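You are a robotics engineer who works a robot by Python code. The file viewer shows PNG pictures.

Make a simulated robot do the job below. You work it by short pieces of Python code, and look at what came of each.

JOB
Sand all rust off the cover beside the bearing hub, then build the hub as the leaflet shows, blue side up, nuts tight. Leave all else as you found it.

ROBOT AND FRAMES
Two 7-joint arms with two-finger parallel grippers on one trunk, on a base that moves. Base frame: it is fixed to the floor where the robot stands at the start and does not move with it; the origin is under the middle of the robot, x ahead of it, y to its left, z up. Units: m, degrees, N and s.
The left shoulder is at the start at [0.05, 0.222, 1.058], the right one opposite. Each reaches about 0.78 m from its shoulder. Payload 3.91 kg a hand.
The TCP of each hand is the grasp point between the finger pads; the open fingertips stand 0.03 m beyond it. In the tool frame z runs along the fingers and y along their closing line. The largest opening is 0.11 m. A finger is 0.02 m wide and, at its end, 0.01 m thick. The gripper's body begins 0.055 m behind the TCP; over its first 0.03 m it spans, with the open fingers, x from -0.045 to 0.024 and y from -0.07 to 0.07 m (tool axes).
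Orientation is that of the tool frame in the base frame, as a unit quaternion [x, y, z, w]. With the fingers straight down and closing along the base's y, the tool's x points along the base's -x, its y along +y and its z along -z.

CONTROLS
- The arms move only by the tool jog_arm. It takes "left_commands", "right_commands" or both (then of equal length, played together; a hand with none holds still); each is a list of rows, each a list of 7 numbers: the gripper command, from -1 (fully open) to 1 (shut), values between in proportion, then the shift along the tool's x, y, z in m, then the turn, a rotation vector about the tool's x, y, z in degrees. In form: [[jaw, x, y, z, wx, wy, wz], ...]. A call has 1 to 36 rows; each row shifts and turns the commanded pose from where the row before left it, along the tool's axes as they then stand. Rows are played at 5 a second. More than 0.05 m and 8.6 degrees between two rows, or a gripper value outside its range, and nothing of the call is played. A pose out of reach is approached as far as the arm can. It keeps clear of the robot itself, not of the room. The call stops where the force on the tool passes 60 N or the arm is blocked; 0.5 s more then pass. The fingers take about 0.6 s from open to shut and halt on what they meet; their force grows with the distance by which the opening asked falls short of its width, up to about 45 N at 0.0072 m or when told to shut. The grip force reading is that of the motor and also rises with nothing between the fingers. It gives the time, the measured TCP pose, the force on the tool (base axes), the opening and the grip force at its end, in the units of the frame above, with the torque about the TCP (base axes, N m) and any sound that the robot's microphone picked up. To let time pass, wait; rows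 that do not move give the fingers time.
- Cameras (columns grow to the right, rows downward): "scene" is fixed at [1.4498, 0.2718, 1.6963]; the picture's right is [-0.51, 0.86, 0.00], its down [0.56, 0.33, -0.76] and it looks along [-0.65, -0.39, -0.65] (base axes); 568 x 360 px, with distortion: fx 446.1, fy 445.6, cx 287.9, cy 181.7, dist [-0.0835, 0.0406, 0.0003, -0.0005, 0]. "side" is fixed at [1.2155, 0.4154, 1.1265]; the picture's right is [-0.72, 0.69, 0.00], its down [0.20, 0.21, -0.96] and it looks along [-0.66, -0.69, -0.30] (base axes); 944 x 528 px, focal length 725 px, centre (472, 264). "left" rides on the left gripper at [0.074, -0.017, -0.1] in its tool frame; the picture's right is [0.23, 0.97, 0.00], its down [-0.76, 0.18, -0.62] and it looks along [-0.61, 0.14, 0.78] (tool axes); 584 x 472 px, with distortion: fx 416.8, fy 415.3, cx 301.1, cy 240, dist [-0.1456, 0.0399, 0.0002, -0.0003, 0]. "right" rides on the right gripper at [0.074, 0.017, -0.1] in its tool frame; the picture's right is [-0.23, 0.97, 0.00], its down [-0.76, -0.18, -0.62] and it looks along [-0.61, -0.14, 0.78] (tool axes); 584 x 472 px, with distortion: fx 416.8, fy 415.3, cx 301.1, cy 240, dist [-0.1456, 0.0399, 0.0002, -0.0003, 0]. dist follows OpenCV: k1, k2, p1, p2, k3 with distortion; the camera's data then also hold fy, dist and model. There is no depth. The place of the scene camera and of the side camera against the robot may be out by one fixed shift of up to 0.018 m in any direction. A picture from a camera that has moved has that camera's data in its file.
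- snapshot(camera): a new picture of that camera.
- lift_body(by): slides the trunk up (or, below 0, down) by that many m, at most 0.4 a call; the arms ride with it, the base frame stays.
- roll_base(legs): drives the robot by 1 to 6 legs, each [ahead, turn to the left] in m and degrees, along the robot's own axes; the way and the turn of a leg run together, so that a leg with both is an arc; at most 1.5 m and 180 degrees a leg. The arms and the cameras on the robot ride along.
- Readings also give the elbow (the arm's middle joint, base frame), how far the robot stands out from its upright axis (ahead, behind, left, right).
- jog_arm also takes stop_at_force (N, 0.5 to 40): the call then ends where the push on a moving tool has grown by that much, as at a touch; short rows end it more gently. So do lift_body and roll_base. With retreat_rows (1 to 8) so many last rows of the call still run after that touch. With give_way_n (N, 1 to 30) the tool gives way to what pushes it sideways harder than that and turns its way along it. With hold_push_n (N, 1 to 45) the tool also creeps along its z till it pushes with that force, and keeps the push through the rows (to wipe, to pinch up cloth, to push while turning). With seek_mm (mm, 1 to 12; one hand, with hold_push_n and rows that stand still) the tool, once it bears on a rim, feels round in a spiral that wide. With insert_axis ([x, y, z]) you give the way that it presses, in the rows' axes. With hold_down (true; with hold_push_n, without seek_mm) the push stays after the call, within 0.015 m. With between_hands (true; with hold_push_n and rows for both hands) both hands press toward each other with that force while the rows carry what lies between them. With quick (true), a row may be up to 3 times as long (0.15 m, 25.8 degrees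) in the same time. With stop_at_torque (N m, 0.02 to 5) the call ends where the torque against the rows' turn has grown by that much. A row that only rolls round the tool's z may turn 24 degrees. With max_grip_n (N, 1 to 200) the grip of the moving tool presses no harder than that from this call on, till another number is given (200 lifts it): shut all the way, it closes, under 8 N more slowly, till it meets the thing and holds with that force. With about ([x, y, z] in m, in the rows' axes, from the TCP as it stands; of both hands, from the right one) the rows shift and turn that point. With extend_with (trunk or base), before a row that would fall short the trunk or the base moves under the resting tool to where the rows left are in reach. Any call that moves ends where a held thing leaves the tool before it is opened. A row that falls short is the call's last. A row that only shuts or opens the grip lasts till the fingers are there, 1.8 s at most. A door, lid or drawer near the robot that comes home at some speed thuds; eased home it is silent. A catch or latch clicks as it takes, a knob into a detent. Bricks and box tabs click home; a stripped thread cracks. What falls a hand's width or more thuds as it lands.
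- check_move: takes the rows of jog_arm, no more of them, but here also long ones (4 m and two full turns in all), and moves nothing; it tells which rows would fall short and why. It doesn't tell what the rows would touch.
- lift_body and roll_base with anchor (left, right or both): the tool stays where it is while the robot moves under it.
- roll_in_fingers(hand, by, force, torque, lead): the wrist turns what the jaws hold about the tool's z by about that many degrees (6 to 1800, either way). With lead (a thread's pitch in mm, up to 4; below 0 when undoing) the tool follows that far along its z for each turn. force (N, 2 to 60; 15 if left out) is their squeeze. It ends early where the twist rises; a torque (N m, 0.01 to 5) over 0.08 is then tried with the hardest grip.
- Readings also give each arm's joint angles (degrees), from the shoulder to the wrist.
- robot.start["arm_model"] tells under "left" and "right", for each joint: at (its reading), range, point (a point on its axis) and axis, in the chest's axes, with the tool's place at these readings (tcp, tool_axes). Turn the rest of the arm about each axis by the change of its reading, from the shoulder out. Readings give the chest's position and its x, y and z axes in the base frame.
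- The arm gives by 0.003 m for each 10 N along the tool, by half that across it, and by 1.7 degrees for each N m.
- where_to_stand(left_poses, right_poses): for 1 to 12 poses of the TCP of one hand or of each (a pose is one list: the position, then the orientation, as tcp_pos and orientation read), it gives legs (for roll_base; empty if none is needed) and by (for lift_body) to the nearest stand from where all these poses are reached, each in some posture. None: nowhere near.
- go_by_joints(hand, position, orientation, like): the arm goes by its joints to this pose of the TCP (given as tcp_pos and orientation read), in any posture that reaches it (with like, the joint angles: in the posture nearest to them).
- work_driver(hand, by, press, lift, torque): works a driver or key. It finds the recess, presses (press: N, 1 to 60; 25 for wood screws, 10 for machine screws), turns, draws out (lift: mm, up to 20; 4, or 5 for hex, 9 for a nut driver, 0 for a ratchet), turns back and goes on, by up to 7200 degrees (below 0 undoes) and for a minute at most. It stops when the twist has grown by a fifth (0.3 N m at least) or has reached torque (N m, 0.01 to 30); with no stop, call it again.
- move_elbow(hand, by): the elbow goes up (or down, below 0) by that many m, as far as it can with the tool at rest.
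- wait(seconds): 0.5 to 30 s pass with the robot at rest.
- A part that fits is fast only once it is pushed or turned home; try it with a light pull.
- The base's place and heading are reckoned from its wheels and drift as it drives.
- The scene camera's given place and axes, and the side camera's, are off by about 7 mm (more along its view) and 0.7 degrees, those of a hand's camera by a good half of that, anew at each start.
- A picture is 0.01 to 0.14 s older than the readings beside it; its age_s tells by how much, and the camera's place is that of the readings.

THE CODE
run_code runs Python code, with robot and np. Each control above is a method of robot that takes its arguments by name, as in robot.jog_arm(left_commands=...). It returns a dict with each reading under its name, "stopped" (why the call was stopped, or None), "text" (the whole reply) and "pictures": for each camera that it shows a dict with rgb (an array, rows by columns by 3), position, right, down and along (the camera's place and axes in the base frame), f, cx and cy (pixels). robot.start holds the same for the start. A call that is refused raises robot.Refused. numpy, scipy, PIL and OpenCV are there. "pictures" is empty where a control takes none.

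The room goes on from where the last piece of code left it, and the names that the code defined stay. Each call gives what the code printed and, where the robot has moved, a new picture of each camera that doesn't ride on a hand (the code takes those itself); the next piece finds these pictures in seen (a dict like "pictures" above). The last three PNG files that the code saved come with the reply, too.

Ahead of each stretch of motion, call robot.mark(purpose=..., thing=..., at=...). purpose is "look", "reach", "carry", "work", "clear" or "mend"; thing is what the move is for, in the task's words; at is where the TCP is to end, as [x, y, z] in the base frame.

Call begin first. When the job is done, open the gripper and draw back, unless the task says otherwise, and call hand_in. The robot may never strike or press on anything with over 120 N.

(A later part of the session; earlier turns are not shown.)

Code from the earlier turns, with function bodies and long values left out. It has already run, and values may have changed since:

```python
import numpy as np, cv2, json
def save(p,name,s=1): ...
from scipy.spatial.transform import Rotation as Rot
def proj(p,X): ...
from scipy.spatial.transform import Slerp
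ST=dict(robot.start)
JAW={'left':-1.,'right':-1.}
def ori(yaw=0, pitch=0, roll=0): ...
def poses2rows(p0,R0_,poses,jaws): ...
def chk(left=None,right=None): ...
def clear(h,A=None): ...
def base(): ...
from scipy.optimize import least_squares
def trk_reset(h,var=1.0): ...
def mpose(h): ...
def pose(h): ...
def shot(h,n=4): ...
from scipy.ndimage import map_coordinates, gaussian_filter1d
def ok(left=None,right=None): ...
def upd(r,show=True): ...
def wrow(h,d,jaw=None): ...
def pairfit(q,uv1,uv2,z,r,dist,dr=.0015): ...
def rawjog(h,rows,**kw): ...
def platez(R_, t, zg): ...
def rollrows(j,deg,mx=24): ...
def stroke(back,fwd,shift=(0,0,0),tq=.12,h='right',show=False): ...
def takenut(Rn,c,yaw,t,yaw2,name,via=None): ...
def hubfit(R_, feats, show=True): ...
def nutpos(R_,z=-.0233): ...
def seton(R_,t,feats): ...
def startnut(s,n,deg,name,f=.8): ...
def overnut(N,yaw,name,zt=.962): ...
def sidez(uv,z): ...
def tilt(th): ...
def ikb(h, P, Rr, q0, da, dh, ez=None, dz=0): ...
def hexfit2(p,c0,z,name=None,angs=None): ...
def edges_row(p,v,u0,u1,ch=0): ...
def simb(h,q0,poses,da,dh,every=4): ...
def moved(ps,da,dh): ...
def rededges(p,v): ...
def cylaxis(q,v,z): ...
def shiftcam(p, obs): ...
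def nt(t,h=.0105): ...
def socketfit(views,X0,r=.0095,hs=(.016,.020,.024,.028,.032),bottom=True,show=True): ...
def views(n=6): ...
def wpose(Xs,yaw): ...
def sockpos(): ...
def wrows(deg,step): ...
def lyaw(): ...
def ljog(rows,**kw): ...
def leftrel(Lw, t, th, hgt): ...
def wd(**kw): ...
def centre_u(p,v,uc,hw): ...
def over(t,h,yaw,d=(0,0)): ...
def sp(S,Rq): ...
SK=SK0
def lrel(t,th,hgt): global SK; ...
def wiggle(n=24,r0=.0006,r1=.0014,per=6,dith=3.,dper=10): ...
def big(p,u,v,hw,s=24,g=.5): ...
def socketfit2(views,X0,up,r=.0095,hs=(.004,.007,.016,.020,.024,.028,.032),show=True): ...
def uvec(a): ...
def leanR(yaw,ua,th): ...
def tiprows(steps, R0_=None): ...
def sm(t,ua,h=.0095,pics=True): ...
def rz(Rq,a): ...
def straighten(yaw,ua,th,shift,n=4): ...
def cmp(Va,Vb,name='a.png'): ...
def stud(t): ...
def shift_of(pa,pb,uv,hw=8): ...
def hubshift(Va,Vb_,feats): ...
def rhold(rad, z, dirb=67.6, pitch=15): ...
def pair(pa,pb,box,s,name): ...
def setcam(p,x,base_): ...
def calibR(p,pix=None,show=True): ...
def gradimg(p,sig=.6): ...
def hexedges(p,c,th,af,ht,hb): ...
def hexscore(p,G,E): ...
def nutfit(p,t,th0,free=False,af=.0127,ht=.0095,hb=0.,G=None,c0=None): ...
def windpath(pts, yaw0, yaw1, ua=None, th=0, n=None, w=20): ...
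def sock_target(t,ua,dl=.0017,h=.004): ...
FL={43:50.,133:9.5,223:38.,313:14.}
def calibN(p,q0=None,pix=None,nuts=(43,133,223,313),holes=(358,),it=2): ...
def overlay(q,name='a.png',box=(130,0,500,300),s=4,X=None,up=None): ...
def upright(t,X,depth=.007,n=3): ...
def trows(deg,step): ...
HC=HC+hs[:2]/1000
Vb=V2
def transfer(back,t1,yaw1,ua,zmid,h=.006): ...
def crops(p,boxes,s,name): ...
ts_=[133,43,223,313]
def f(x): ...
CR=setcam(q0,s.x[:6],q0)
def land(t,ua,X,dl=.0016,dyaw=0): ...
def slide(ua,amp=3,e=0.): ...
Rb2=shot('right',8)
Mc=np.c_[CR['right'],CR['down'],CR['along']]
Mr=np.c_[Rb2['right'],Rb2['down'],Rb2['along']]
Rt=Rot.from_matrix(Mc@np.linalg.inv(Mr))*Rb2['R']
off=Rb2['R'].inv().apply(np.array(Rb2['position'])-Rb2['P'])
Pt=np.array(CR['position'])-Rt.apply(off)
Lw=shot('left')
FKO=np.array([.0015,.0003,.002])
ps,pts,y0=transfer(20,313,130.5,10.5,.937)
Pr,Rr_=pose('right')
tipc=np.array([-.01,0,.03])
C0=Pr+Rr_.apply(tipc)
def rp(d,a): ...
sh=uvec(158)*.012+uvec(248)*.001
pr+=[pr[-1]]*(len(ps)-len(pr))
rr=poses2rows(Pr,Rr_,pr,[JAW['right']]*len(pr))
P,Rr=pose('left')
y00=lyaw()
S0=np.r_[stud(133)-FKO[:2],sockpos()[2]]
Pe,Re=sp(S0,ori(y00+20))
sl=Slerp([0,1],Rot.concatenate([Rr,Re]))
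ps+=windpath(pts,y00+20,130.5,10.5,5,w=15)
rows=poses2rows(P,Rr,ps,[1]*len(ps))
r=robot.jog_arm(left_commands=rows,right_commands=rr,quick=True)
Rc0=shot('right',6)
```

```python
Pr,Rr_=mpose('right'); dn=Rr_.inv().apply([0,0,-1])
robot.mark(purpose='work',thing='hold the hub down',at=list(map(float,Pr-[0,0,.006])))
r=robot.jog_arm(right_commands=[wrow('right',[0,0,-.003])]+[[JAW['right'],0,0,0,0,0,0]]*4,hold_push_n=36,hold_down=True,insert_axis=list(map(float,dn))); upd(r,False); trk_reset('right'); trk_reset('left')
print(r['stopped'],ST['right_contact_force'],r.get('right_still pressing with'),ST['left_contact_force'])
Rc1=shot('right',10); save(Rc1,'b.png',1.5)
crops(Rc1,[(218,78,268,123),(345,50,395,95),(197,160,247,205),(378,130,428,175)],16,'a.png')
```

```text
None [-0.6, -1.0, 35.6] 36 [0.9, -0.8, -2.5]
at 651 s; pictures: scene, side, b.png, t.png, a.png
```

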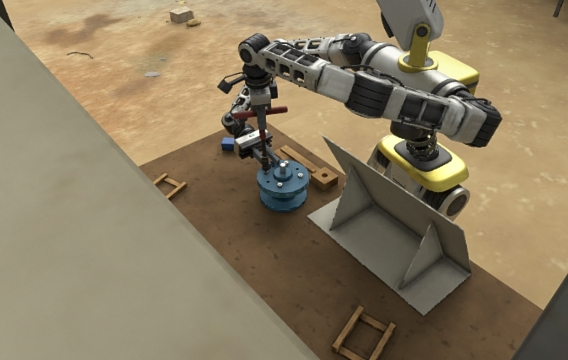

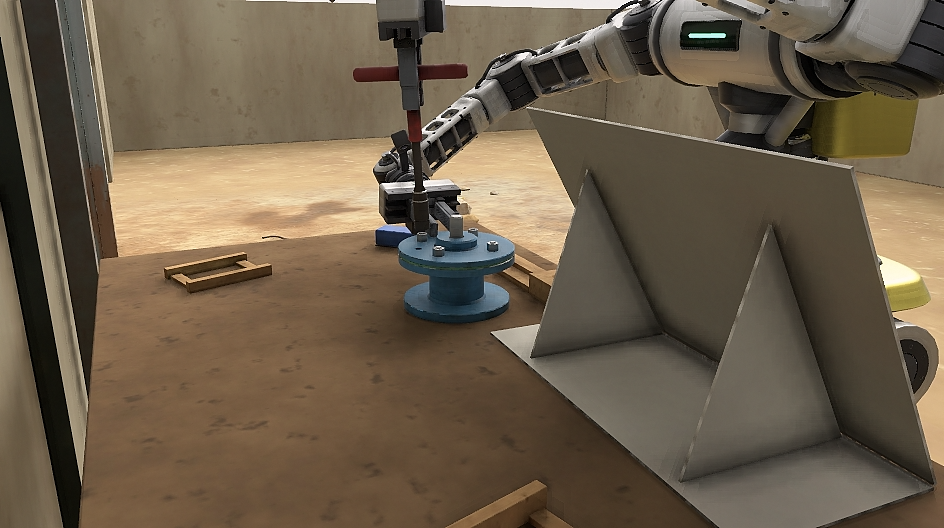

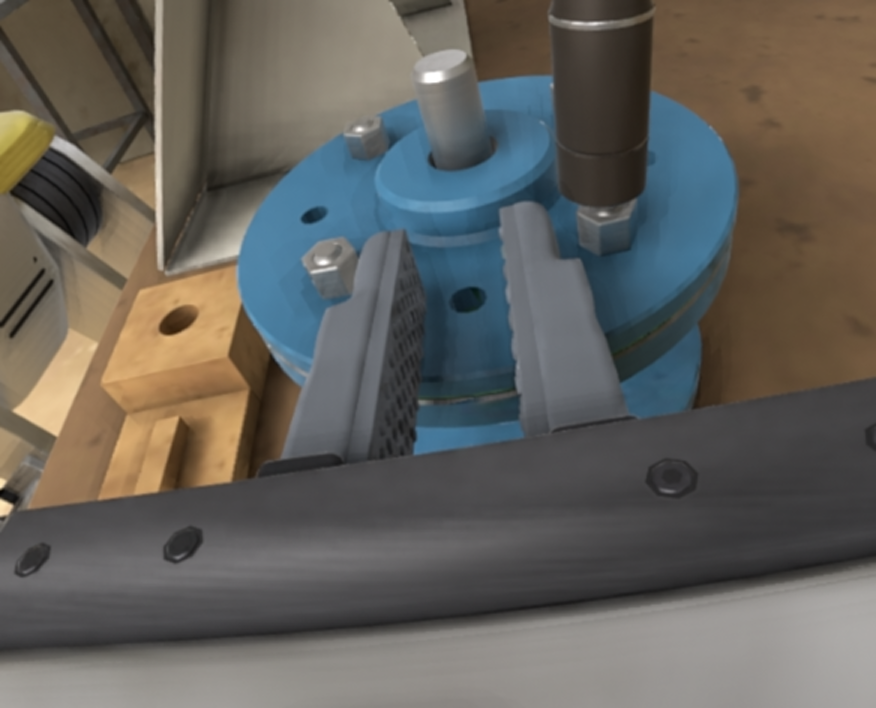

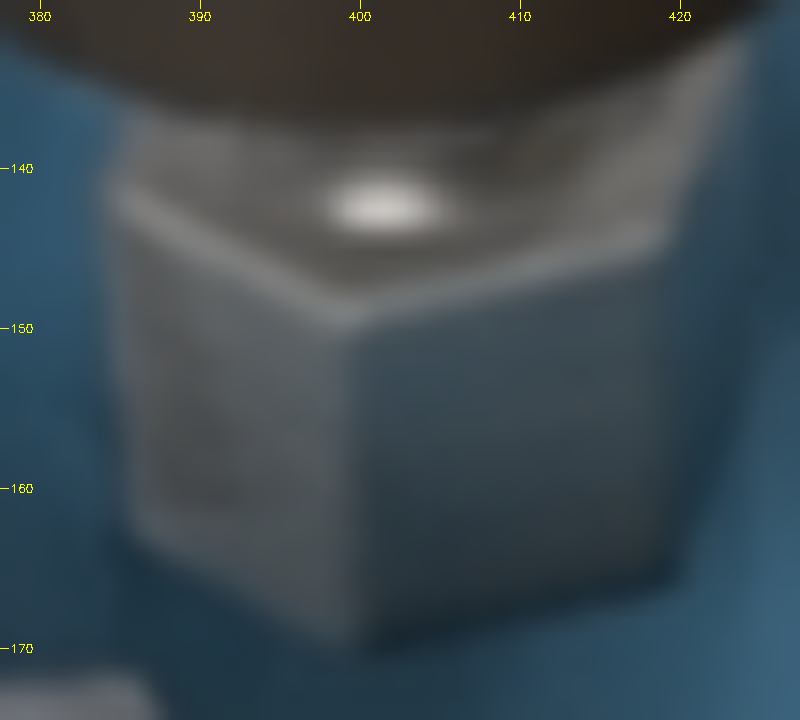

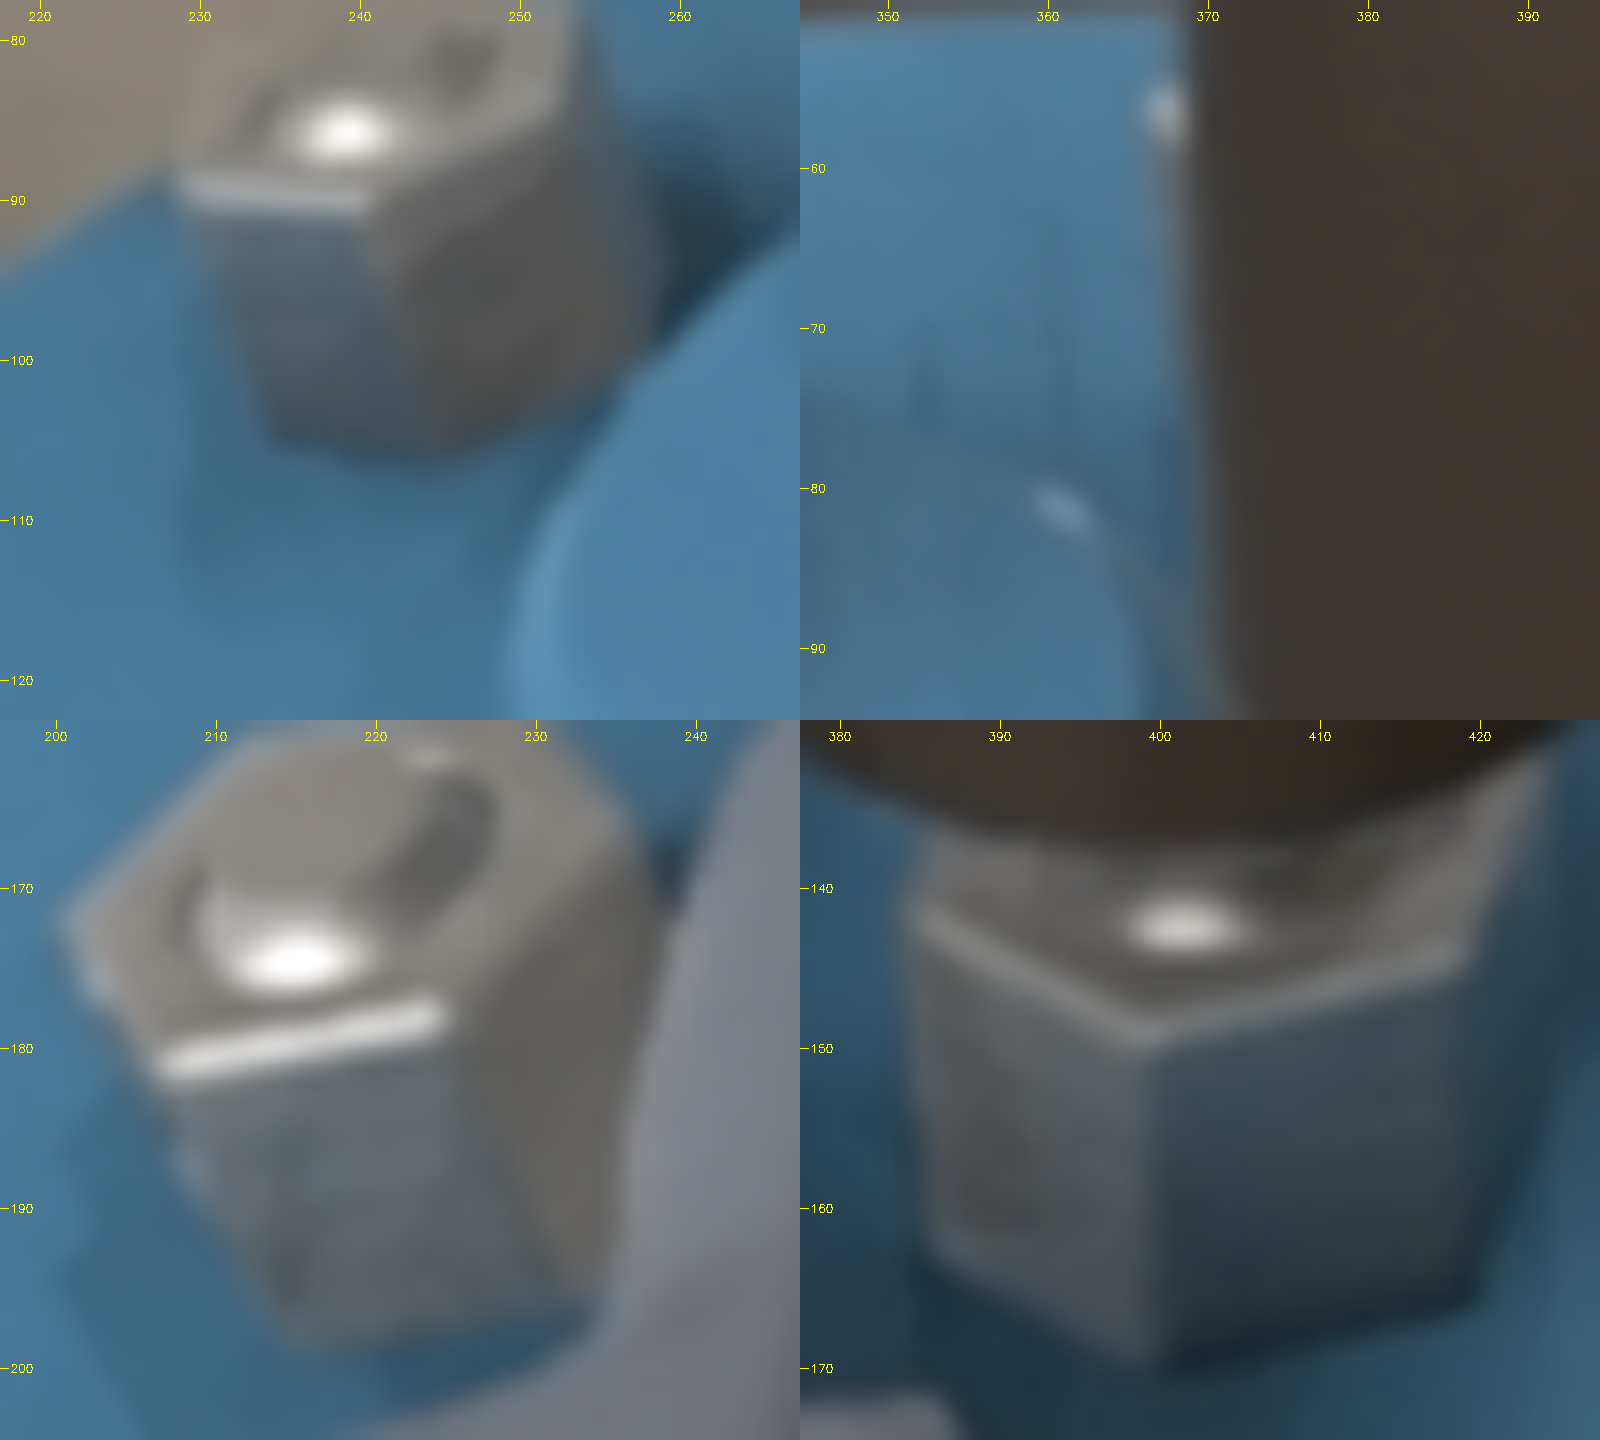

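```python
V2=views(6); hs=hubshift(Vb,V2,[(0,nt(358,0)),(0,np.r_[HC,.912]),(0,nt(43,.006)),(0,nt(133,.006))])
FL[133]=39.
q0=dict(Rc1); s=least_squares(lambda x:np.r_[(proj(setcam(q0,x,q0),[nt(133,.0112),nt(223,.0112),np.r_[HC,.9183],nt(178,0),nt(268,0),nt(313,.0095)])-(np.array([(362,122),(326,247),(442,61),(314,215),(468,299),(606,206)])/1.5-.17)).ravel(),x[:3]*200],np.zeros(6),x_scale=[.001]*3+[.005]*3); q0=setcam(q0,s.x,q0); print(s.x.round(4),s.fun.round(1))
org={133:(218,78,0,0),43:(345,50,800,0),223:(197,160,0,720),313:(378,130,800,720)}
pk={133:[(175,200,1),(372,212,1),(556,120,1),(272,445,0),(445,468,0)],43:[(1147,105,1)],
    223:[(55,922,1),(160,1082,1),(452,1030,1),(628,840,1),(240,738,1),(305,1362,0)],
    313:[(905,915,1),(1145,1048,1),(1468,972,1),(935,1258,0),(1158,1378,0),(1486,1308,0)]}
obs=[]
for t,L_ in pk.items():
    x0,y0,ox,oy=org[t]
    for a,b,top in L_:
        uv=np.array([(a-ox)/16-.5+x0,(b-oy)/16-.5+y0]); k=np.argmin([np.linalg.norm(proj(q0,nt(t,.0095*top)+uvec(FL[t]+30+60*k)*.0075)[0]-uv) for k in range(6)]); obs.append((t,k,top,uv))
def f(x):
    q=setcam(q0,x[:6],q0); X=[nt(t,(x[11]-(.0005 if t!=313 else 0))*top)+uvec(x[6+ts_.index(t)]+30+60*k)*x[10] for t,k,top,uv in obs]
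    return np.r_[(proj(q,X)-[o[3] for o in obs]).ravel(),(x[11]-.0095)*1000,x[7]-FL[43],x[:3]*100]
s=least_squares(f,np.r_[np.zeros(6),[FL[t] for t in ts_],.0075,.0095],x_scale=[.001]*3+[.005]*3+[1]*4+[.001]*2,loss='soft_l1',f_scale=.5)
print(s.x.round(4),np.sqrt((s.fun**2).mean()).round(2)); CR=setcam(q0,s.x[:6],q0)
for i,t in enumerate(ts_): FL[t]=s.x[6+i]
X,V=sm(313,10.5,pics=False); up=-mpose('left')[1].apply([0,0,1])
overlay(V[1],'a.png',s=3,X=X,up=up); overlay(V[0],'b.png',(400,190,520,275),9,X,up)
```

```text
hub shift mm, deg [ 0.05  0.26 -0.12] res [ 0.1  0.  -0.  -0.  -0.   0.  -0.1  0. ]
[ 0.0017 -0.0035 -0.0025  0.0142 -0.0109  0.0126] [ 0.2  0.2 -0.   0.4 -0.7 -0.8 -0.  -0.   0.7 -1.2 -0.   1.5  0.3 -0.7
 -0.5]
[ 1.60000e-03  1.60000e-03  4.00000e-04 -5.90000e-03  1.37000e-02
 -9.00000e-04  3.66198e+01  4.86964e+01  6.45230e+00  1.26845e+01
  7.50000e-03  9.70000e-03] 0.4
socket [ 0.6099 -0.2975  0.896 ] n 38 rms 1.14
socket-nut mm [-2.09 -2.29  7.85] along u -2.47 across -1.87 | fit-FK [ 0.7 -1.3  2.5] lean 5.2
at 651 s; pictures: a.png, b.png
```

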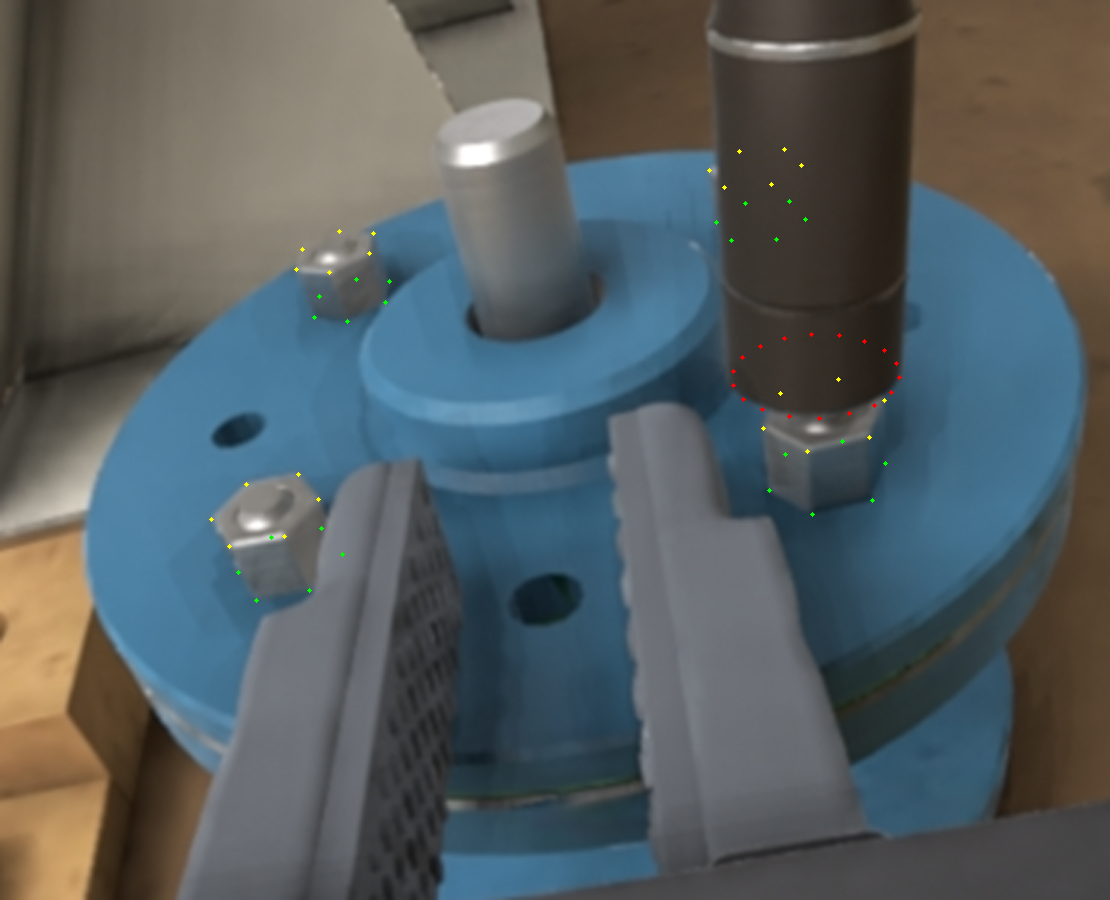

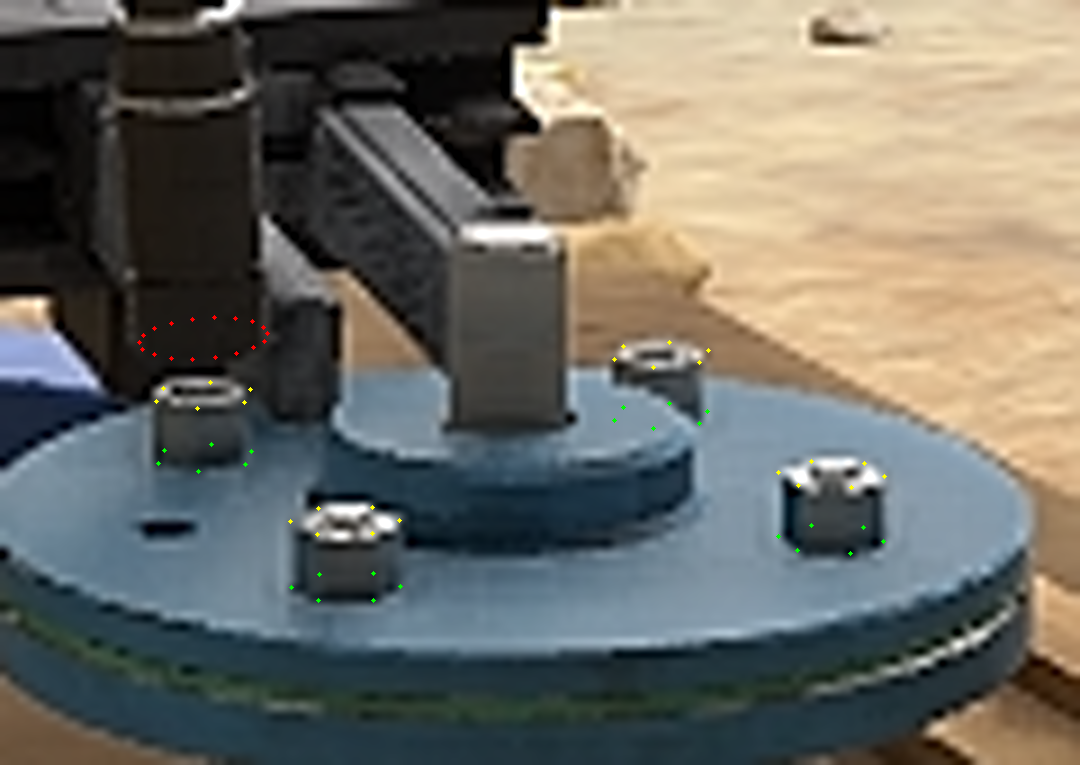

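```python
def ringh(p,X,up,h0,r=.0095,dh=.004,pol=0):
    # height along the socket at which a ring line shows on the side facing camera p
    im=np.asarray(p['rgb']).astype(float).mean(2); d=np.array(p['position'])-X; d-=up*(d@up); d/=np.linalg.norm(d); e=np.cross(up,d)
    hs_=h0+np.linspace(-dh,dh,81); an=np.radians(np.linspace(-30,30,13))
    Q=X+hs_[:,None,None]*up+r*(np.cos(an)[:,None]*d+np.sin(an)[:,None]*e)[None]; uv=proj(p,Q.reshape(-1,3)).reshape(81,13,2)
    if uv[...,1].min()<0: return np.nan
    pr=map_coordinates(im,[uv[...,1],uv[...,0]],order=3).mean(1); return hs_[pr.argmax() if pol>0 else pr.argmin()]
def fixdepth(V,X,up):
    X=X.copy(); o=np.array(V[1]['position']); d=(X-o)/np.linalg.norm(X-o)
    for it in range(3):
        g=lambda Y:ringh(V[0],Y,up,.0375,pol=1)-ringh(V[1],Y,up,.0375,pol=1)
        a,b=g(X),g(X+d*.002); print('ring h',ringh(V[0],X,up,.0375,pol=1),ringh(V[1],X,up,.0375,pol=1),'groove',ringh(V[0],X,up,.0115,dh=.003),ringh(V[1],X,up,.0115,dh=.003,pol=1))
        if not np.isfinite(a) or abs(a)<.00015: break
        X=X-d*.002*a/(b-a)
    return X
X2=fixdepth(V,X,up); print((X2-nt(313,.0095))*1000)
```

```text
ring h 0.0383 0.0393 groove 0.011425 0.012325
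ring h 0.0398 0.0398 groove 0.012924999999999999 0.012475
[-1.24440186 -0.8456228   6.75347229]
at 651 s; pictures: none, as the robot has not moved
```

```python
Xm=X/3+X2*2/3
robot.mark(purpose='work',thing='socket wrench onto the nut',at=list(map(float,mpose('left')[0]-[0,0,.013])))
r=land(313,10.5,Xm,dyaw=1.8)
X,V=sm(313,10.5,pics=False); up=-mpose('left')[1].apply([0,0,1]); X2=fixdepth(V,X,up); d=(X/3+X2*2/3-nt(313,.0095))*1000; print(d,d@uvec(10.5),d@uvec(100.5))
overlay(V[1],'a.png',(340,60,460,190),7,X=X,up=up); overlay(V[0],'b.png',(400,190,460,255),12,X,up)
```

```text
t 652.3 stop None | z 1.0787 yaw 131.0 w 0.0172 F [0.7, 0.6, 0.5] T [0.0, -0.06, -0.05] J7 48.5
socket [ 0.6129 -0.2951  0.8892] n 38 rms 1.06
socket-nut mm [0.89 0.1  1.06] along u 0.89 across -0.07 | fit-FK [ 1.4 -0.7  1.1] lean 5.3
ring h 0.0385 0.0395 groove 0.010975 0.012325
ring h 0.0398 0.0398 groove 0.01225 0.0124
[1.35877604 0.88156116 0.42797554] 1.496674969360084 0.6191820682545291
at 652 s; pictures: scene, side, a.png, b.png
```

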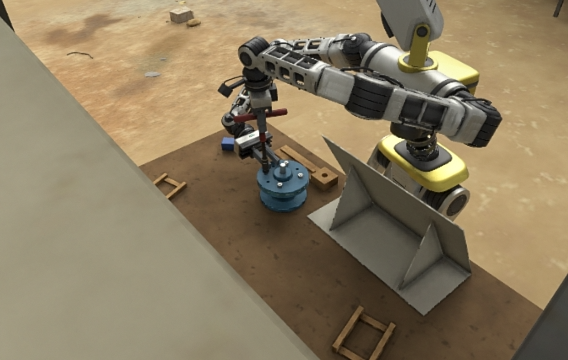

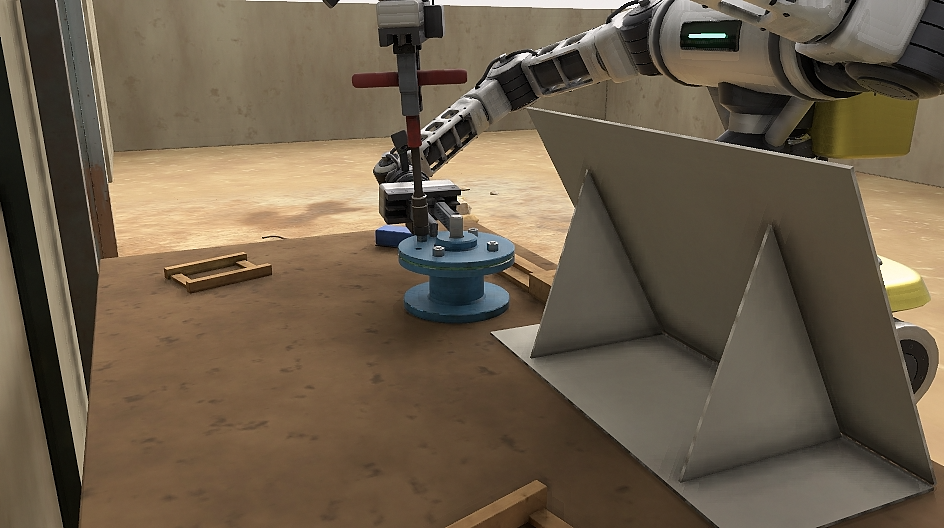

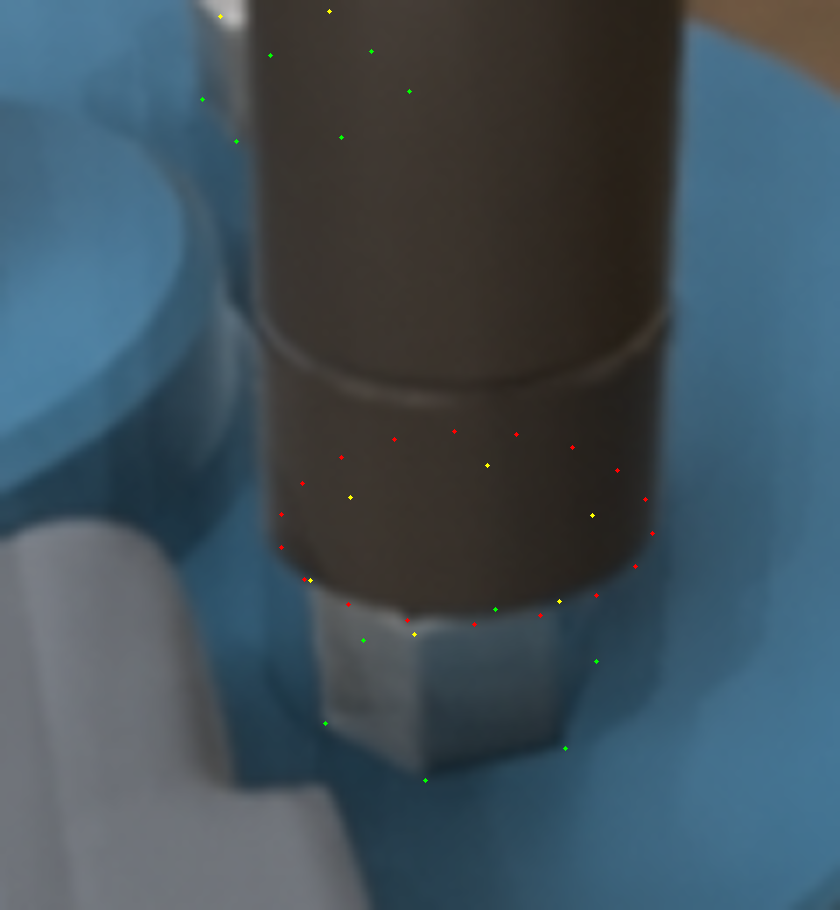

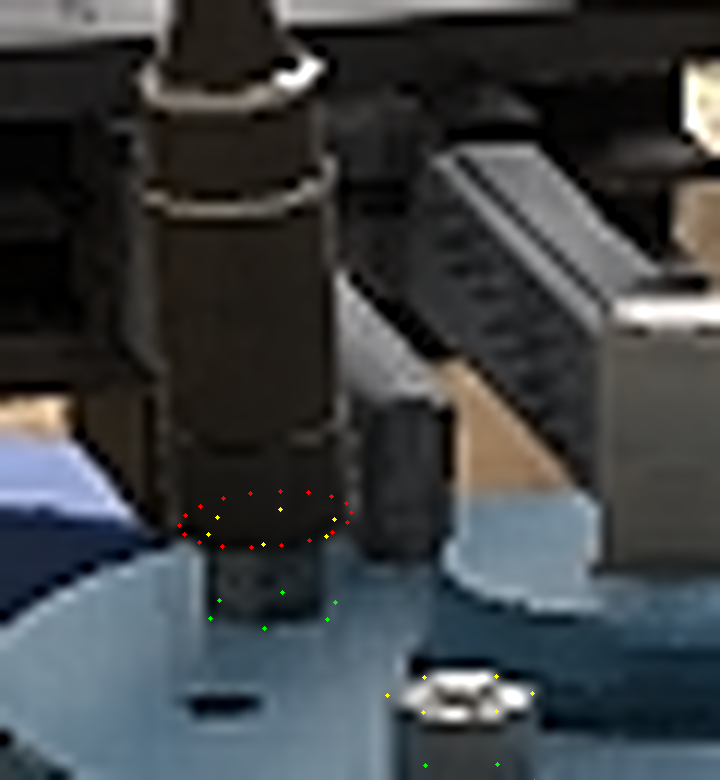

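```python
z0=ST['left_tcp_pos'][2]
r=slide(10.5,e=.8); X,V=sm(313,10.5,pics=False); print('sunk',z0-ST['left_tcp_pos'][2])
overlay(V[1],X=X,up=-mpose('left')[1].apply([0,0,1]),s=3)
```

```text
t 654.9 stop None | z 1.0701 yaw 130.7 w 0.0172 F [2.4, 0.8, -3.1] T [0.1, -0.32, 0.03] J7 49.5
socket [ 0.6117 -0.2952  0.8804] n 36 rms 0.96
socket-nut mm [-0.3  -0.01 -7.67] along u -0.29 across 0.05 | fit-FK [1.8 1.  1.2] lean 4.5
sunk 0.008599999999999941
at 655 s; pictures: scene, side, a.png
```

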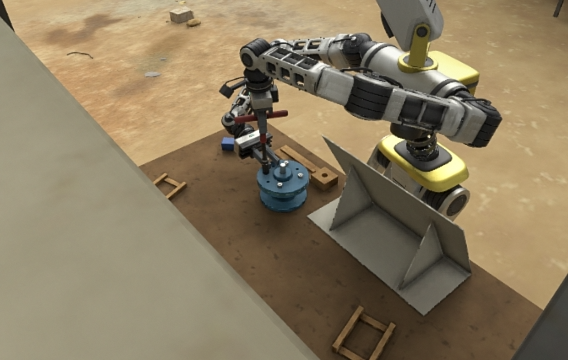

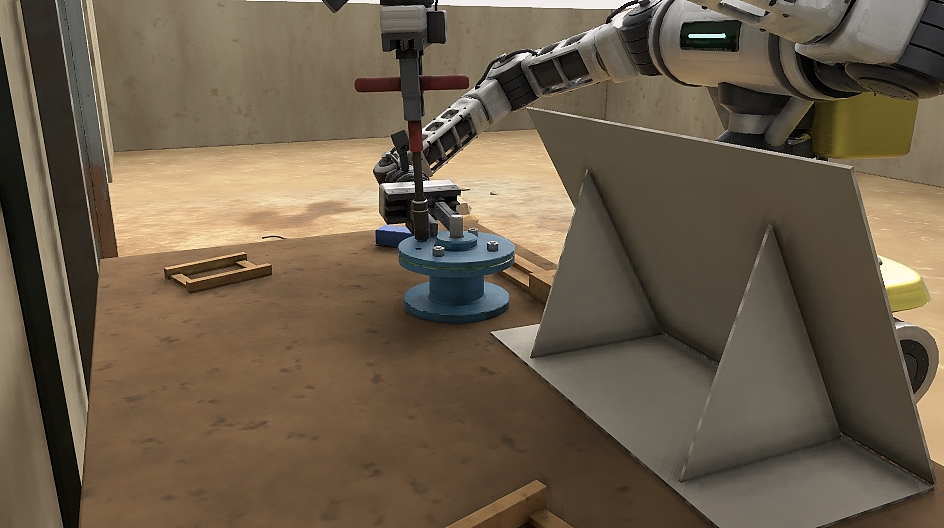

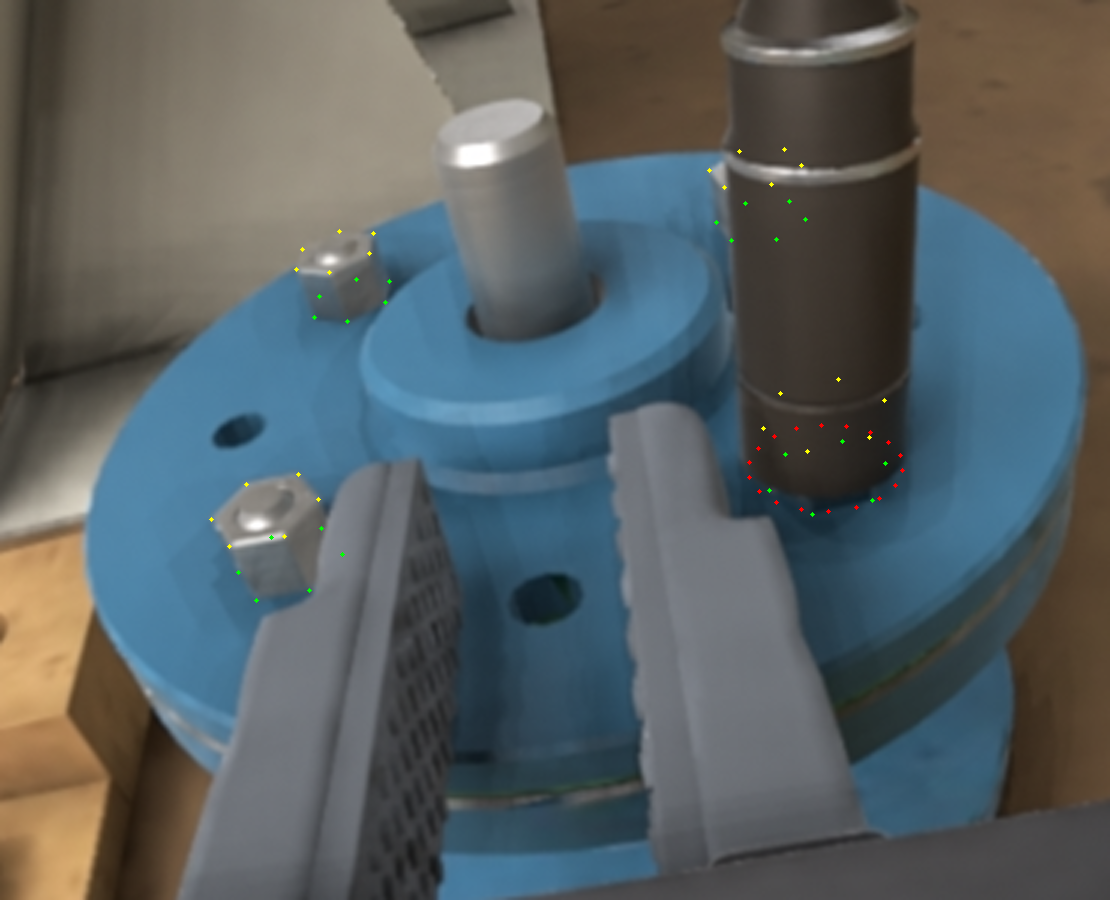

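```python
Xe=X.copy(); Xe[2]=nt(313,.0095)[2]-.0072
r=upright(313,Xe,depth=.0063)
robot.mark(purpose='work',thing='tighten the nut',at=list(map(float,mpose('left')[0])))
r=ljog(trows(205,6),stop_at_torque=1.55); print(clear('left'),ST['right_contact_force'],r.get('right_still pressing with'))
Rc2=shot('right',8); pair(Rc1,Rc2,(130,0,500,300),2,'a.png'); Lw=shot('left'); save(Lw,'b.png')
```

```text
t 656.0 stop None | z 1.0734 yaw 131.0 w 0.0172 F [1.8, -1.0, -2.9] T [-0.1, -0.28, 0.03] J7 52.2
STOP: stopped in row 31 (left hand): the torque grew by the amount asked; the commanded pose is now the measured one
t 663.4 stop stopped in row 31 (left hand): the torque grew by the amount asked; the commanded pose is now the measured one | z 1.0737 yaw -45.4 w 0.0231 F [-0.8, 1.7, -3.5] T [-0.01, -0.06, 0.9] J7 -122.2
[0.141, 0.155, 0.168] [0.1, -0.5, 34.3] 36
at 663 s; pictures: scene, side, a.png, b.png
```

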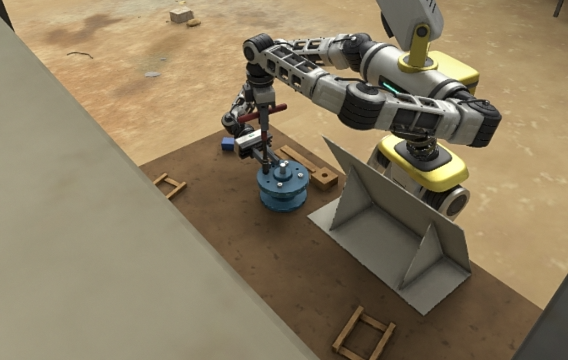

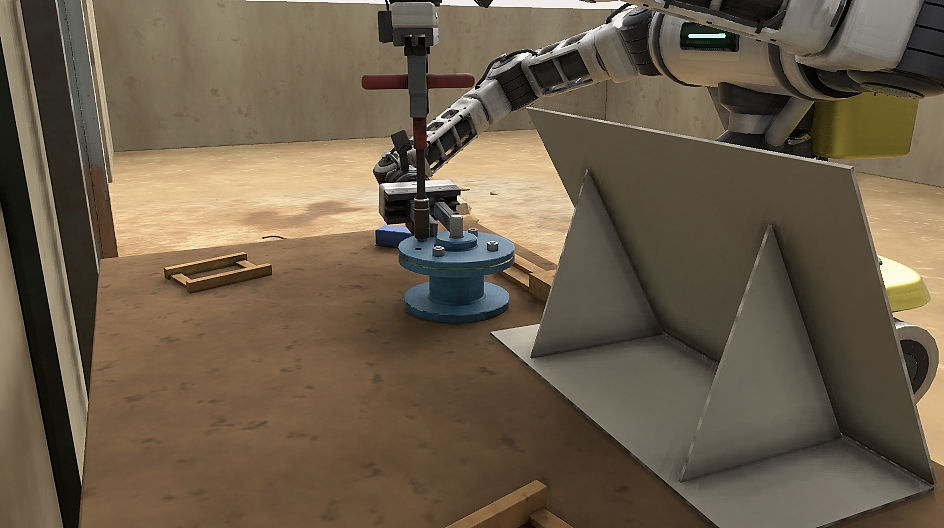

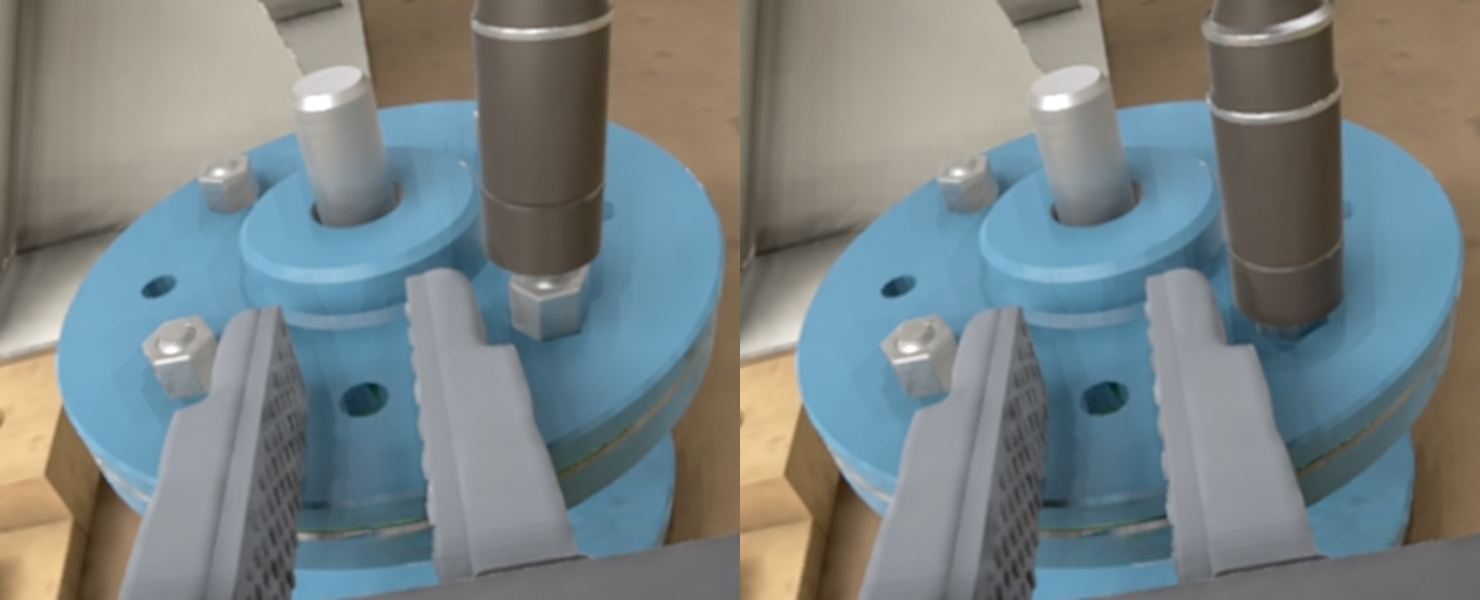

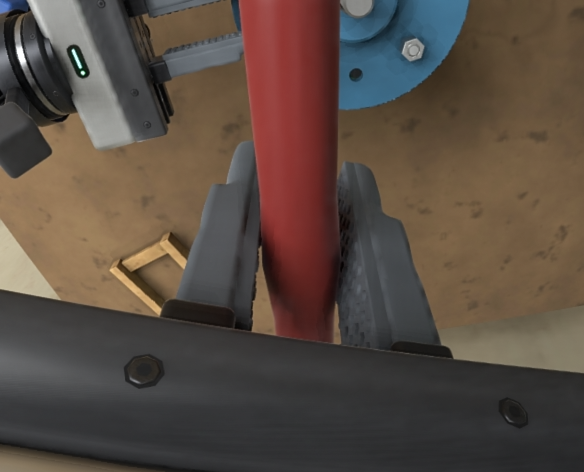

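```python
def release(t,back):
    trk_reset('left'); P,Rr=pose('left'); y00=lyaw(); S0=np.r_[stud(t)-FKO[:2],sockpos()[2]]; Pe,Re=sp(S0,ori(y00+back)); sl=Slerp([0,1],Rot.concatenate([Rr,Re]))
    return [(P+(Pe-P)*f,sl(f)) for f in(1/3,2/3,1,1)]+[sp(S0+[0,0,.005],Re),sp(S0+[0,0,.012],Re)],S0+[0,0,.012],y00+back
FKO=np.array([.0012,.0002,.002])
ps,S1,y0=release(313,21); Sg=sock_target(43,348.7,h=.006); zmid=.906
pts=[S1,[*(S1[:2]*.85+Sg[:2]*.15),S1[2]*.3+zmid*.7],[*(S1[:2]*.5+Sg[:2]*.5),zmid],[*(S1[:2]*.12+Sg[:2]*.88),Sg[2]*.35+zmid*.65],Sg]
ps+=windpath(pts,y0,-11.5,348.7,5,n=8)
rows=poses2rows(*pose('left'),ps,[1]*len(ps)); print(np.round([p[0]+p[1].apply(SK) for p in ps],3)); ok(left=rows)
robot.mark(purpose='carry',thing='socket wrench to the first nut',at=list(map(float,ps[-1][0])))
r=ljog(rows); print(clear('left'),ST['right_contact_force'],r.get('right_still pressing with'))
X,V=sm(43,348.7,pics=False); up=-mpose('left')[1].apply([0,0,1])
overlay(V[1],'a.png',s=3,X=X,up=up); overlay(V[0],'b.png',(400,190,520,275),9,X,up)
```

```text
[[ 0.608 -0.296  0.882]
 [ 0.61  -0.296  0.882]
 [ 0.611 -0.295  0.882]
 [ 0.611 -0.295  0.882]
 [ 0.611 -0.295  0.887]
 [ 0.611 -0.295  0.894]
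 [ 0.613 -0.292  0.898]
 [ 0.617 -0.283  0.903]
 [ 0.622 -0.273  0.905]
 [ 0.627 -0.262  0.906]
 [ 0.632 -0.252  0.905]
 [ 0.637 -0.242  0.902]
 [ 0.64  -0.234  0.897]
 [ 0.642 -0.23   0.892]]
t 667.4 stop None | z 1.0829 yaw -11.8 w 0.0171 F [0.1, 0.2, -2.4] T [0.01, -0.01, 0.02] J7 -88.8
[0.138, 0.165, 0.124] [0.6, 0.0, 33.8] 36
socket [ 0.6458 -0.2308  0.892 ] n 32 rms 0.61
socket-nut mm [ 4.36 -0.82  3.86] along u 4.43 across 0.05 | fit-FK [0.7 1.  0. ] lean 4.4
at 667 s; pictures: scene, side, a.png, b.png
```

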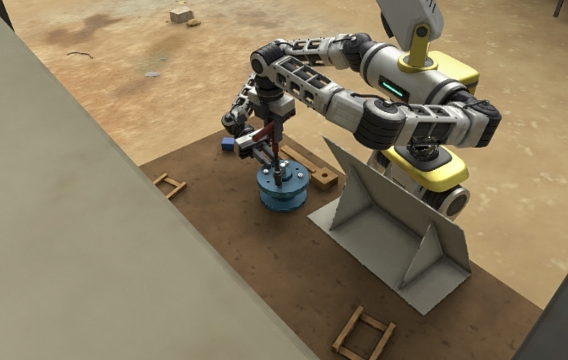

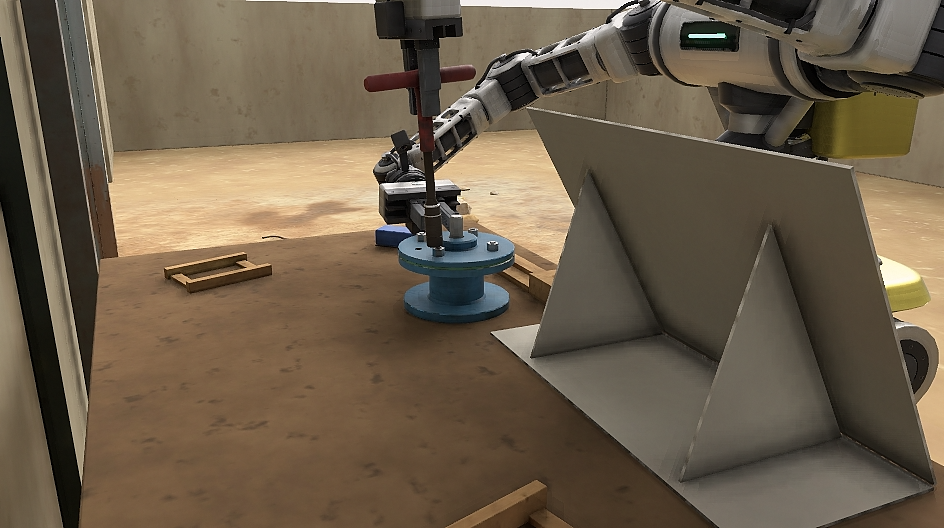

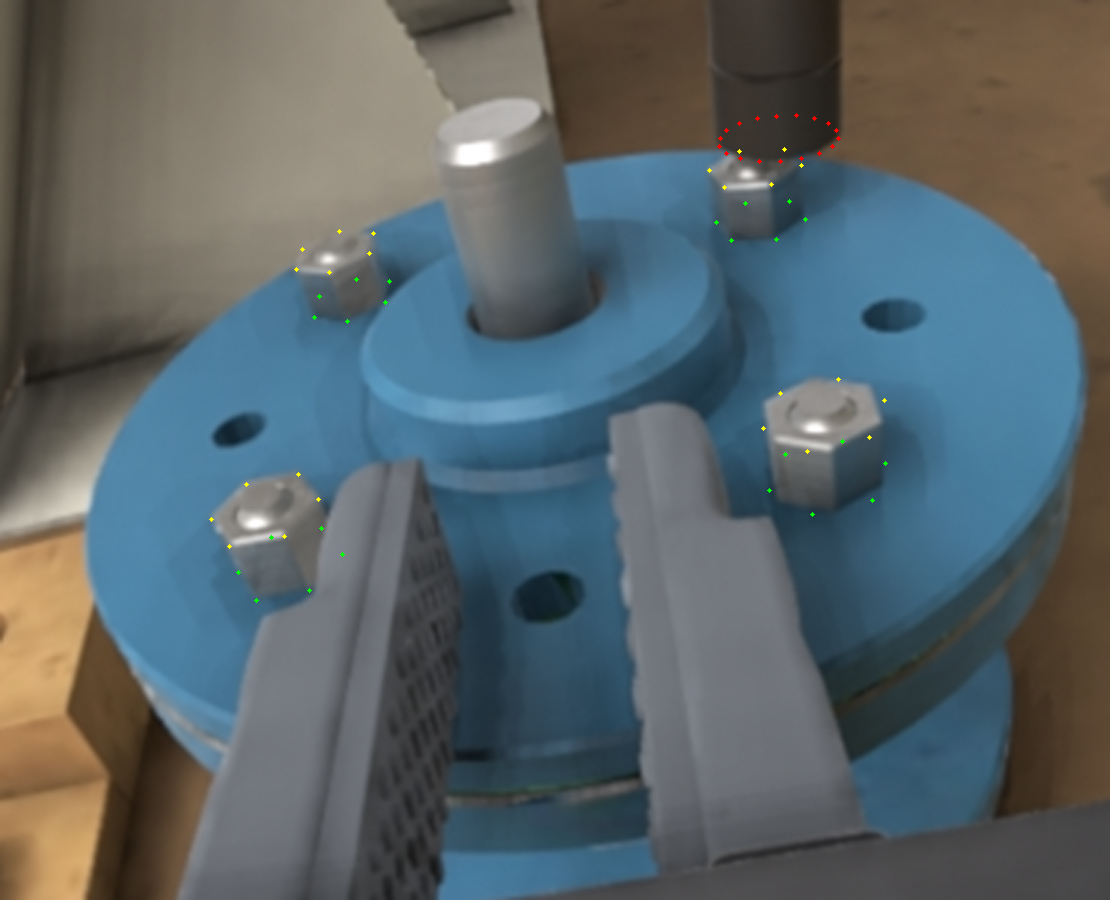

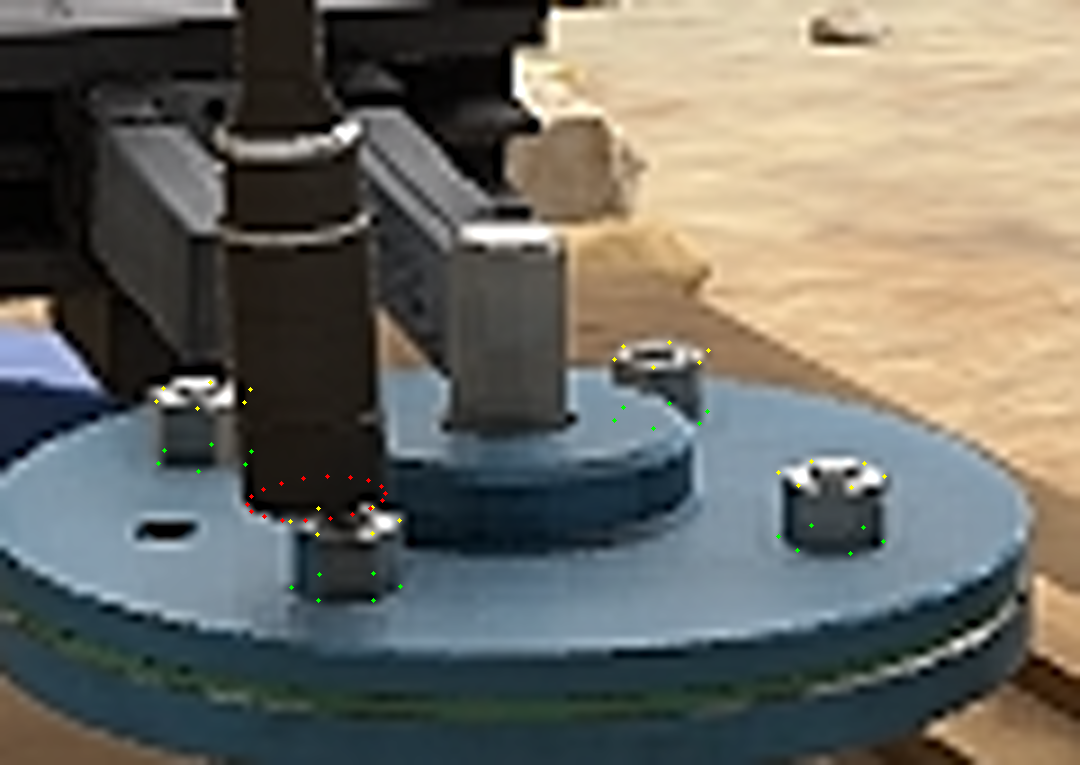

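```python
robot.mark(purpose='work',thing='socket wrench onto the nut',at=list(map(float,mpose('left')[0]-[0,0,.011])))
r=land(43,348.7,X+[0,0,.0004],dyaw=-.6)
X,V=sm(43,348.7,pics=False); d=(X-nt(43,.0095))*1000; z0=ST['left_tcp_pos'][2]
if .7<d@uvec(348.7)<3 and abs(d@uvec(78.7))<1.5:
    r=slide(348.7,e=.8*d@uvec(78.7)); X,V=sm(43,348.7,pics=False); print('sunk',z0-ST['left_tcp_pos'][2])
overlay(V[1],X=X,up=-mpose('left')[1].apply([0,0,1]),s=3)
```

```text
t 668.6 stop None | z 1.0781 yaw -12.4 w 0.0171 F [-0.8, -0.5, -0.8] T [-0.02, 0.0, 0.0] J7 -89.0
socket [ 0.6442 -0.2303  0.8879] n 32 rms 0.59
socket-nut mm [ 2.77 -0.35 -0.22] along u 2.78 across 0.20 | fit-FK [3.1 1.9 0.6] lean 4.8
t 671.1 stop None | z 1.0766 yaw -12.5 w 0.0171 F [0.4, 0.9, -2.9] T [0.01, 0.05, -0.03] J7 -88.2
socket [ 0.6409 -0.23    0.8858] n 34 rms 0.73
socket-nut mm [-0.57 -0.08 -2.3 ] along u -0.54 across -0.19 | fit-FK [1.8 1.4 0.1] lean 4.6
sunk 0.0015000000000000568
at 671 s; pictures: scene, side, a.png
```

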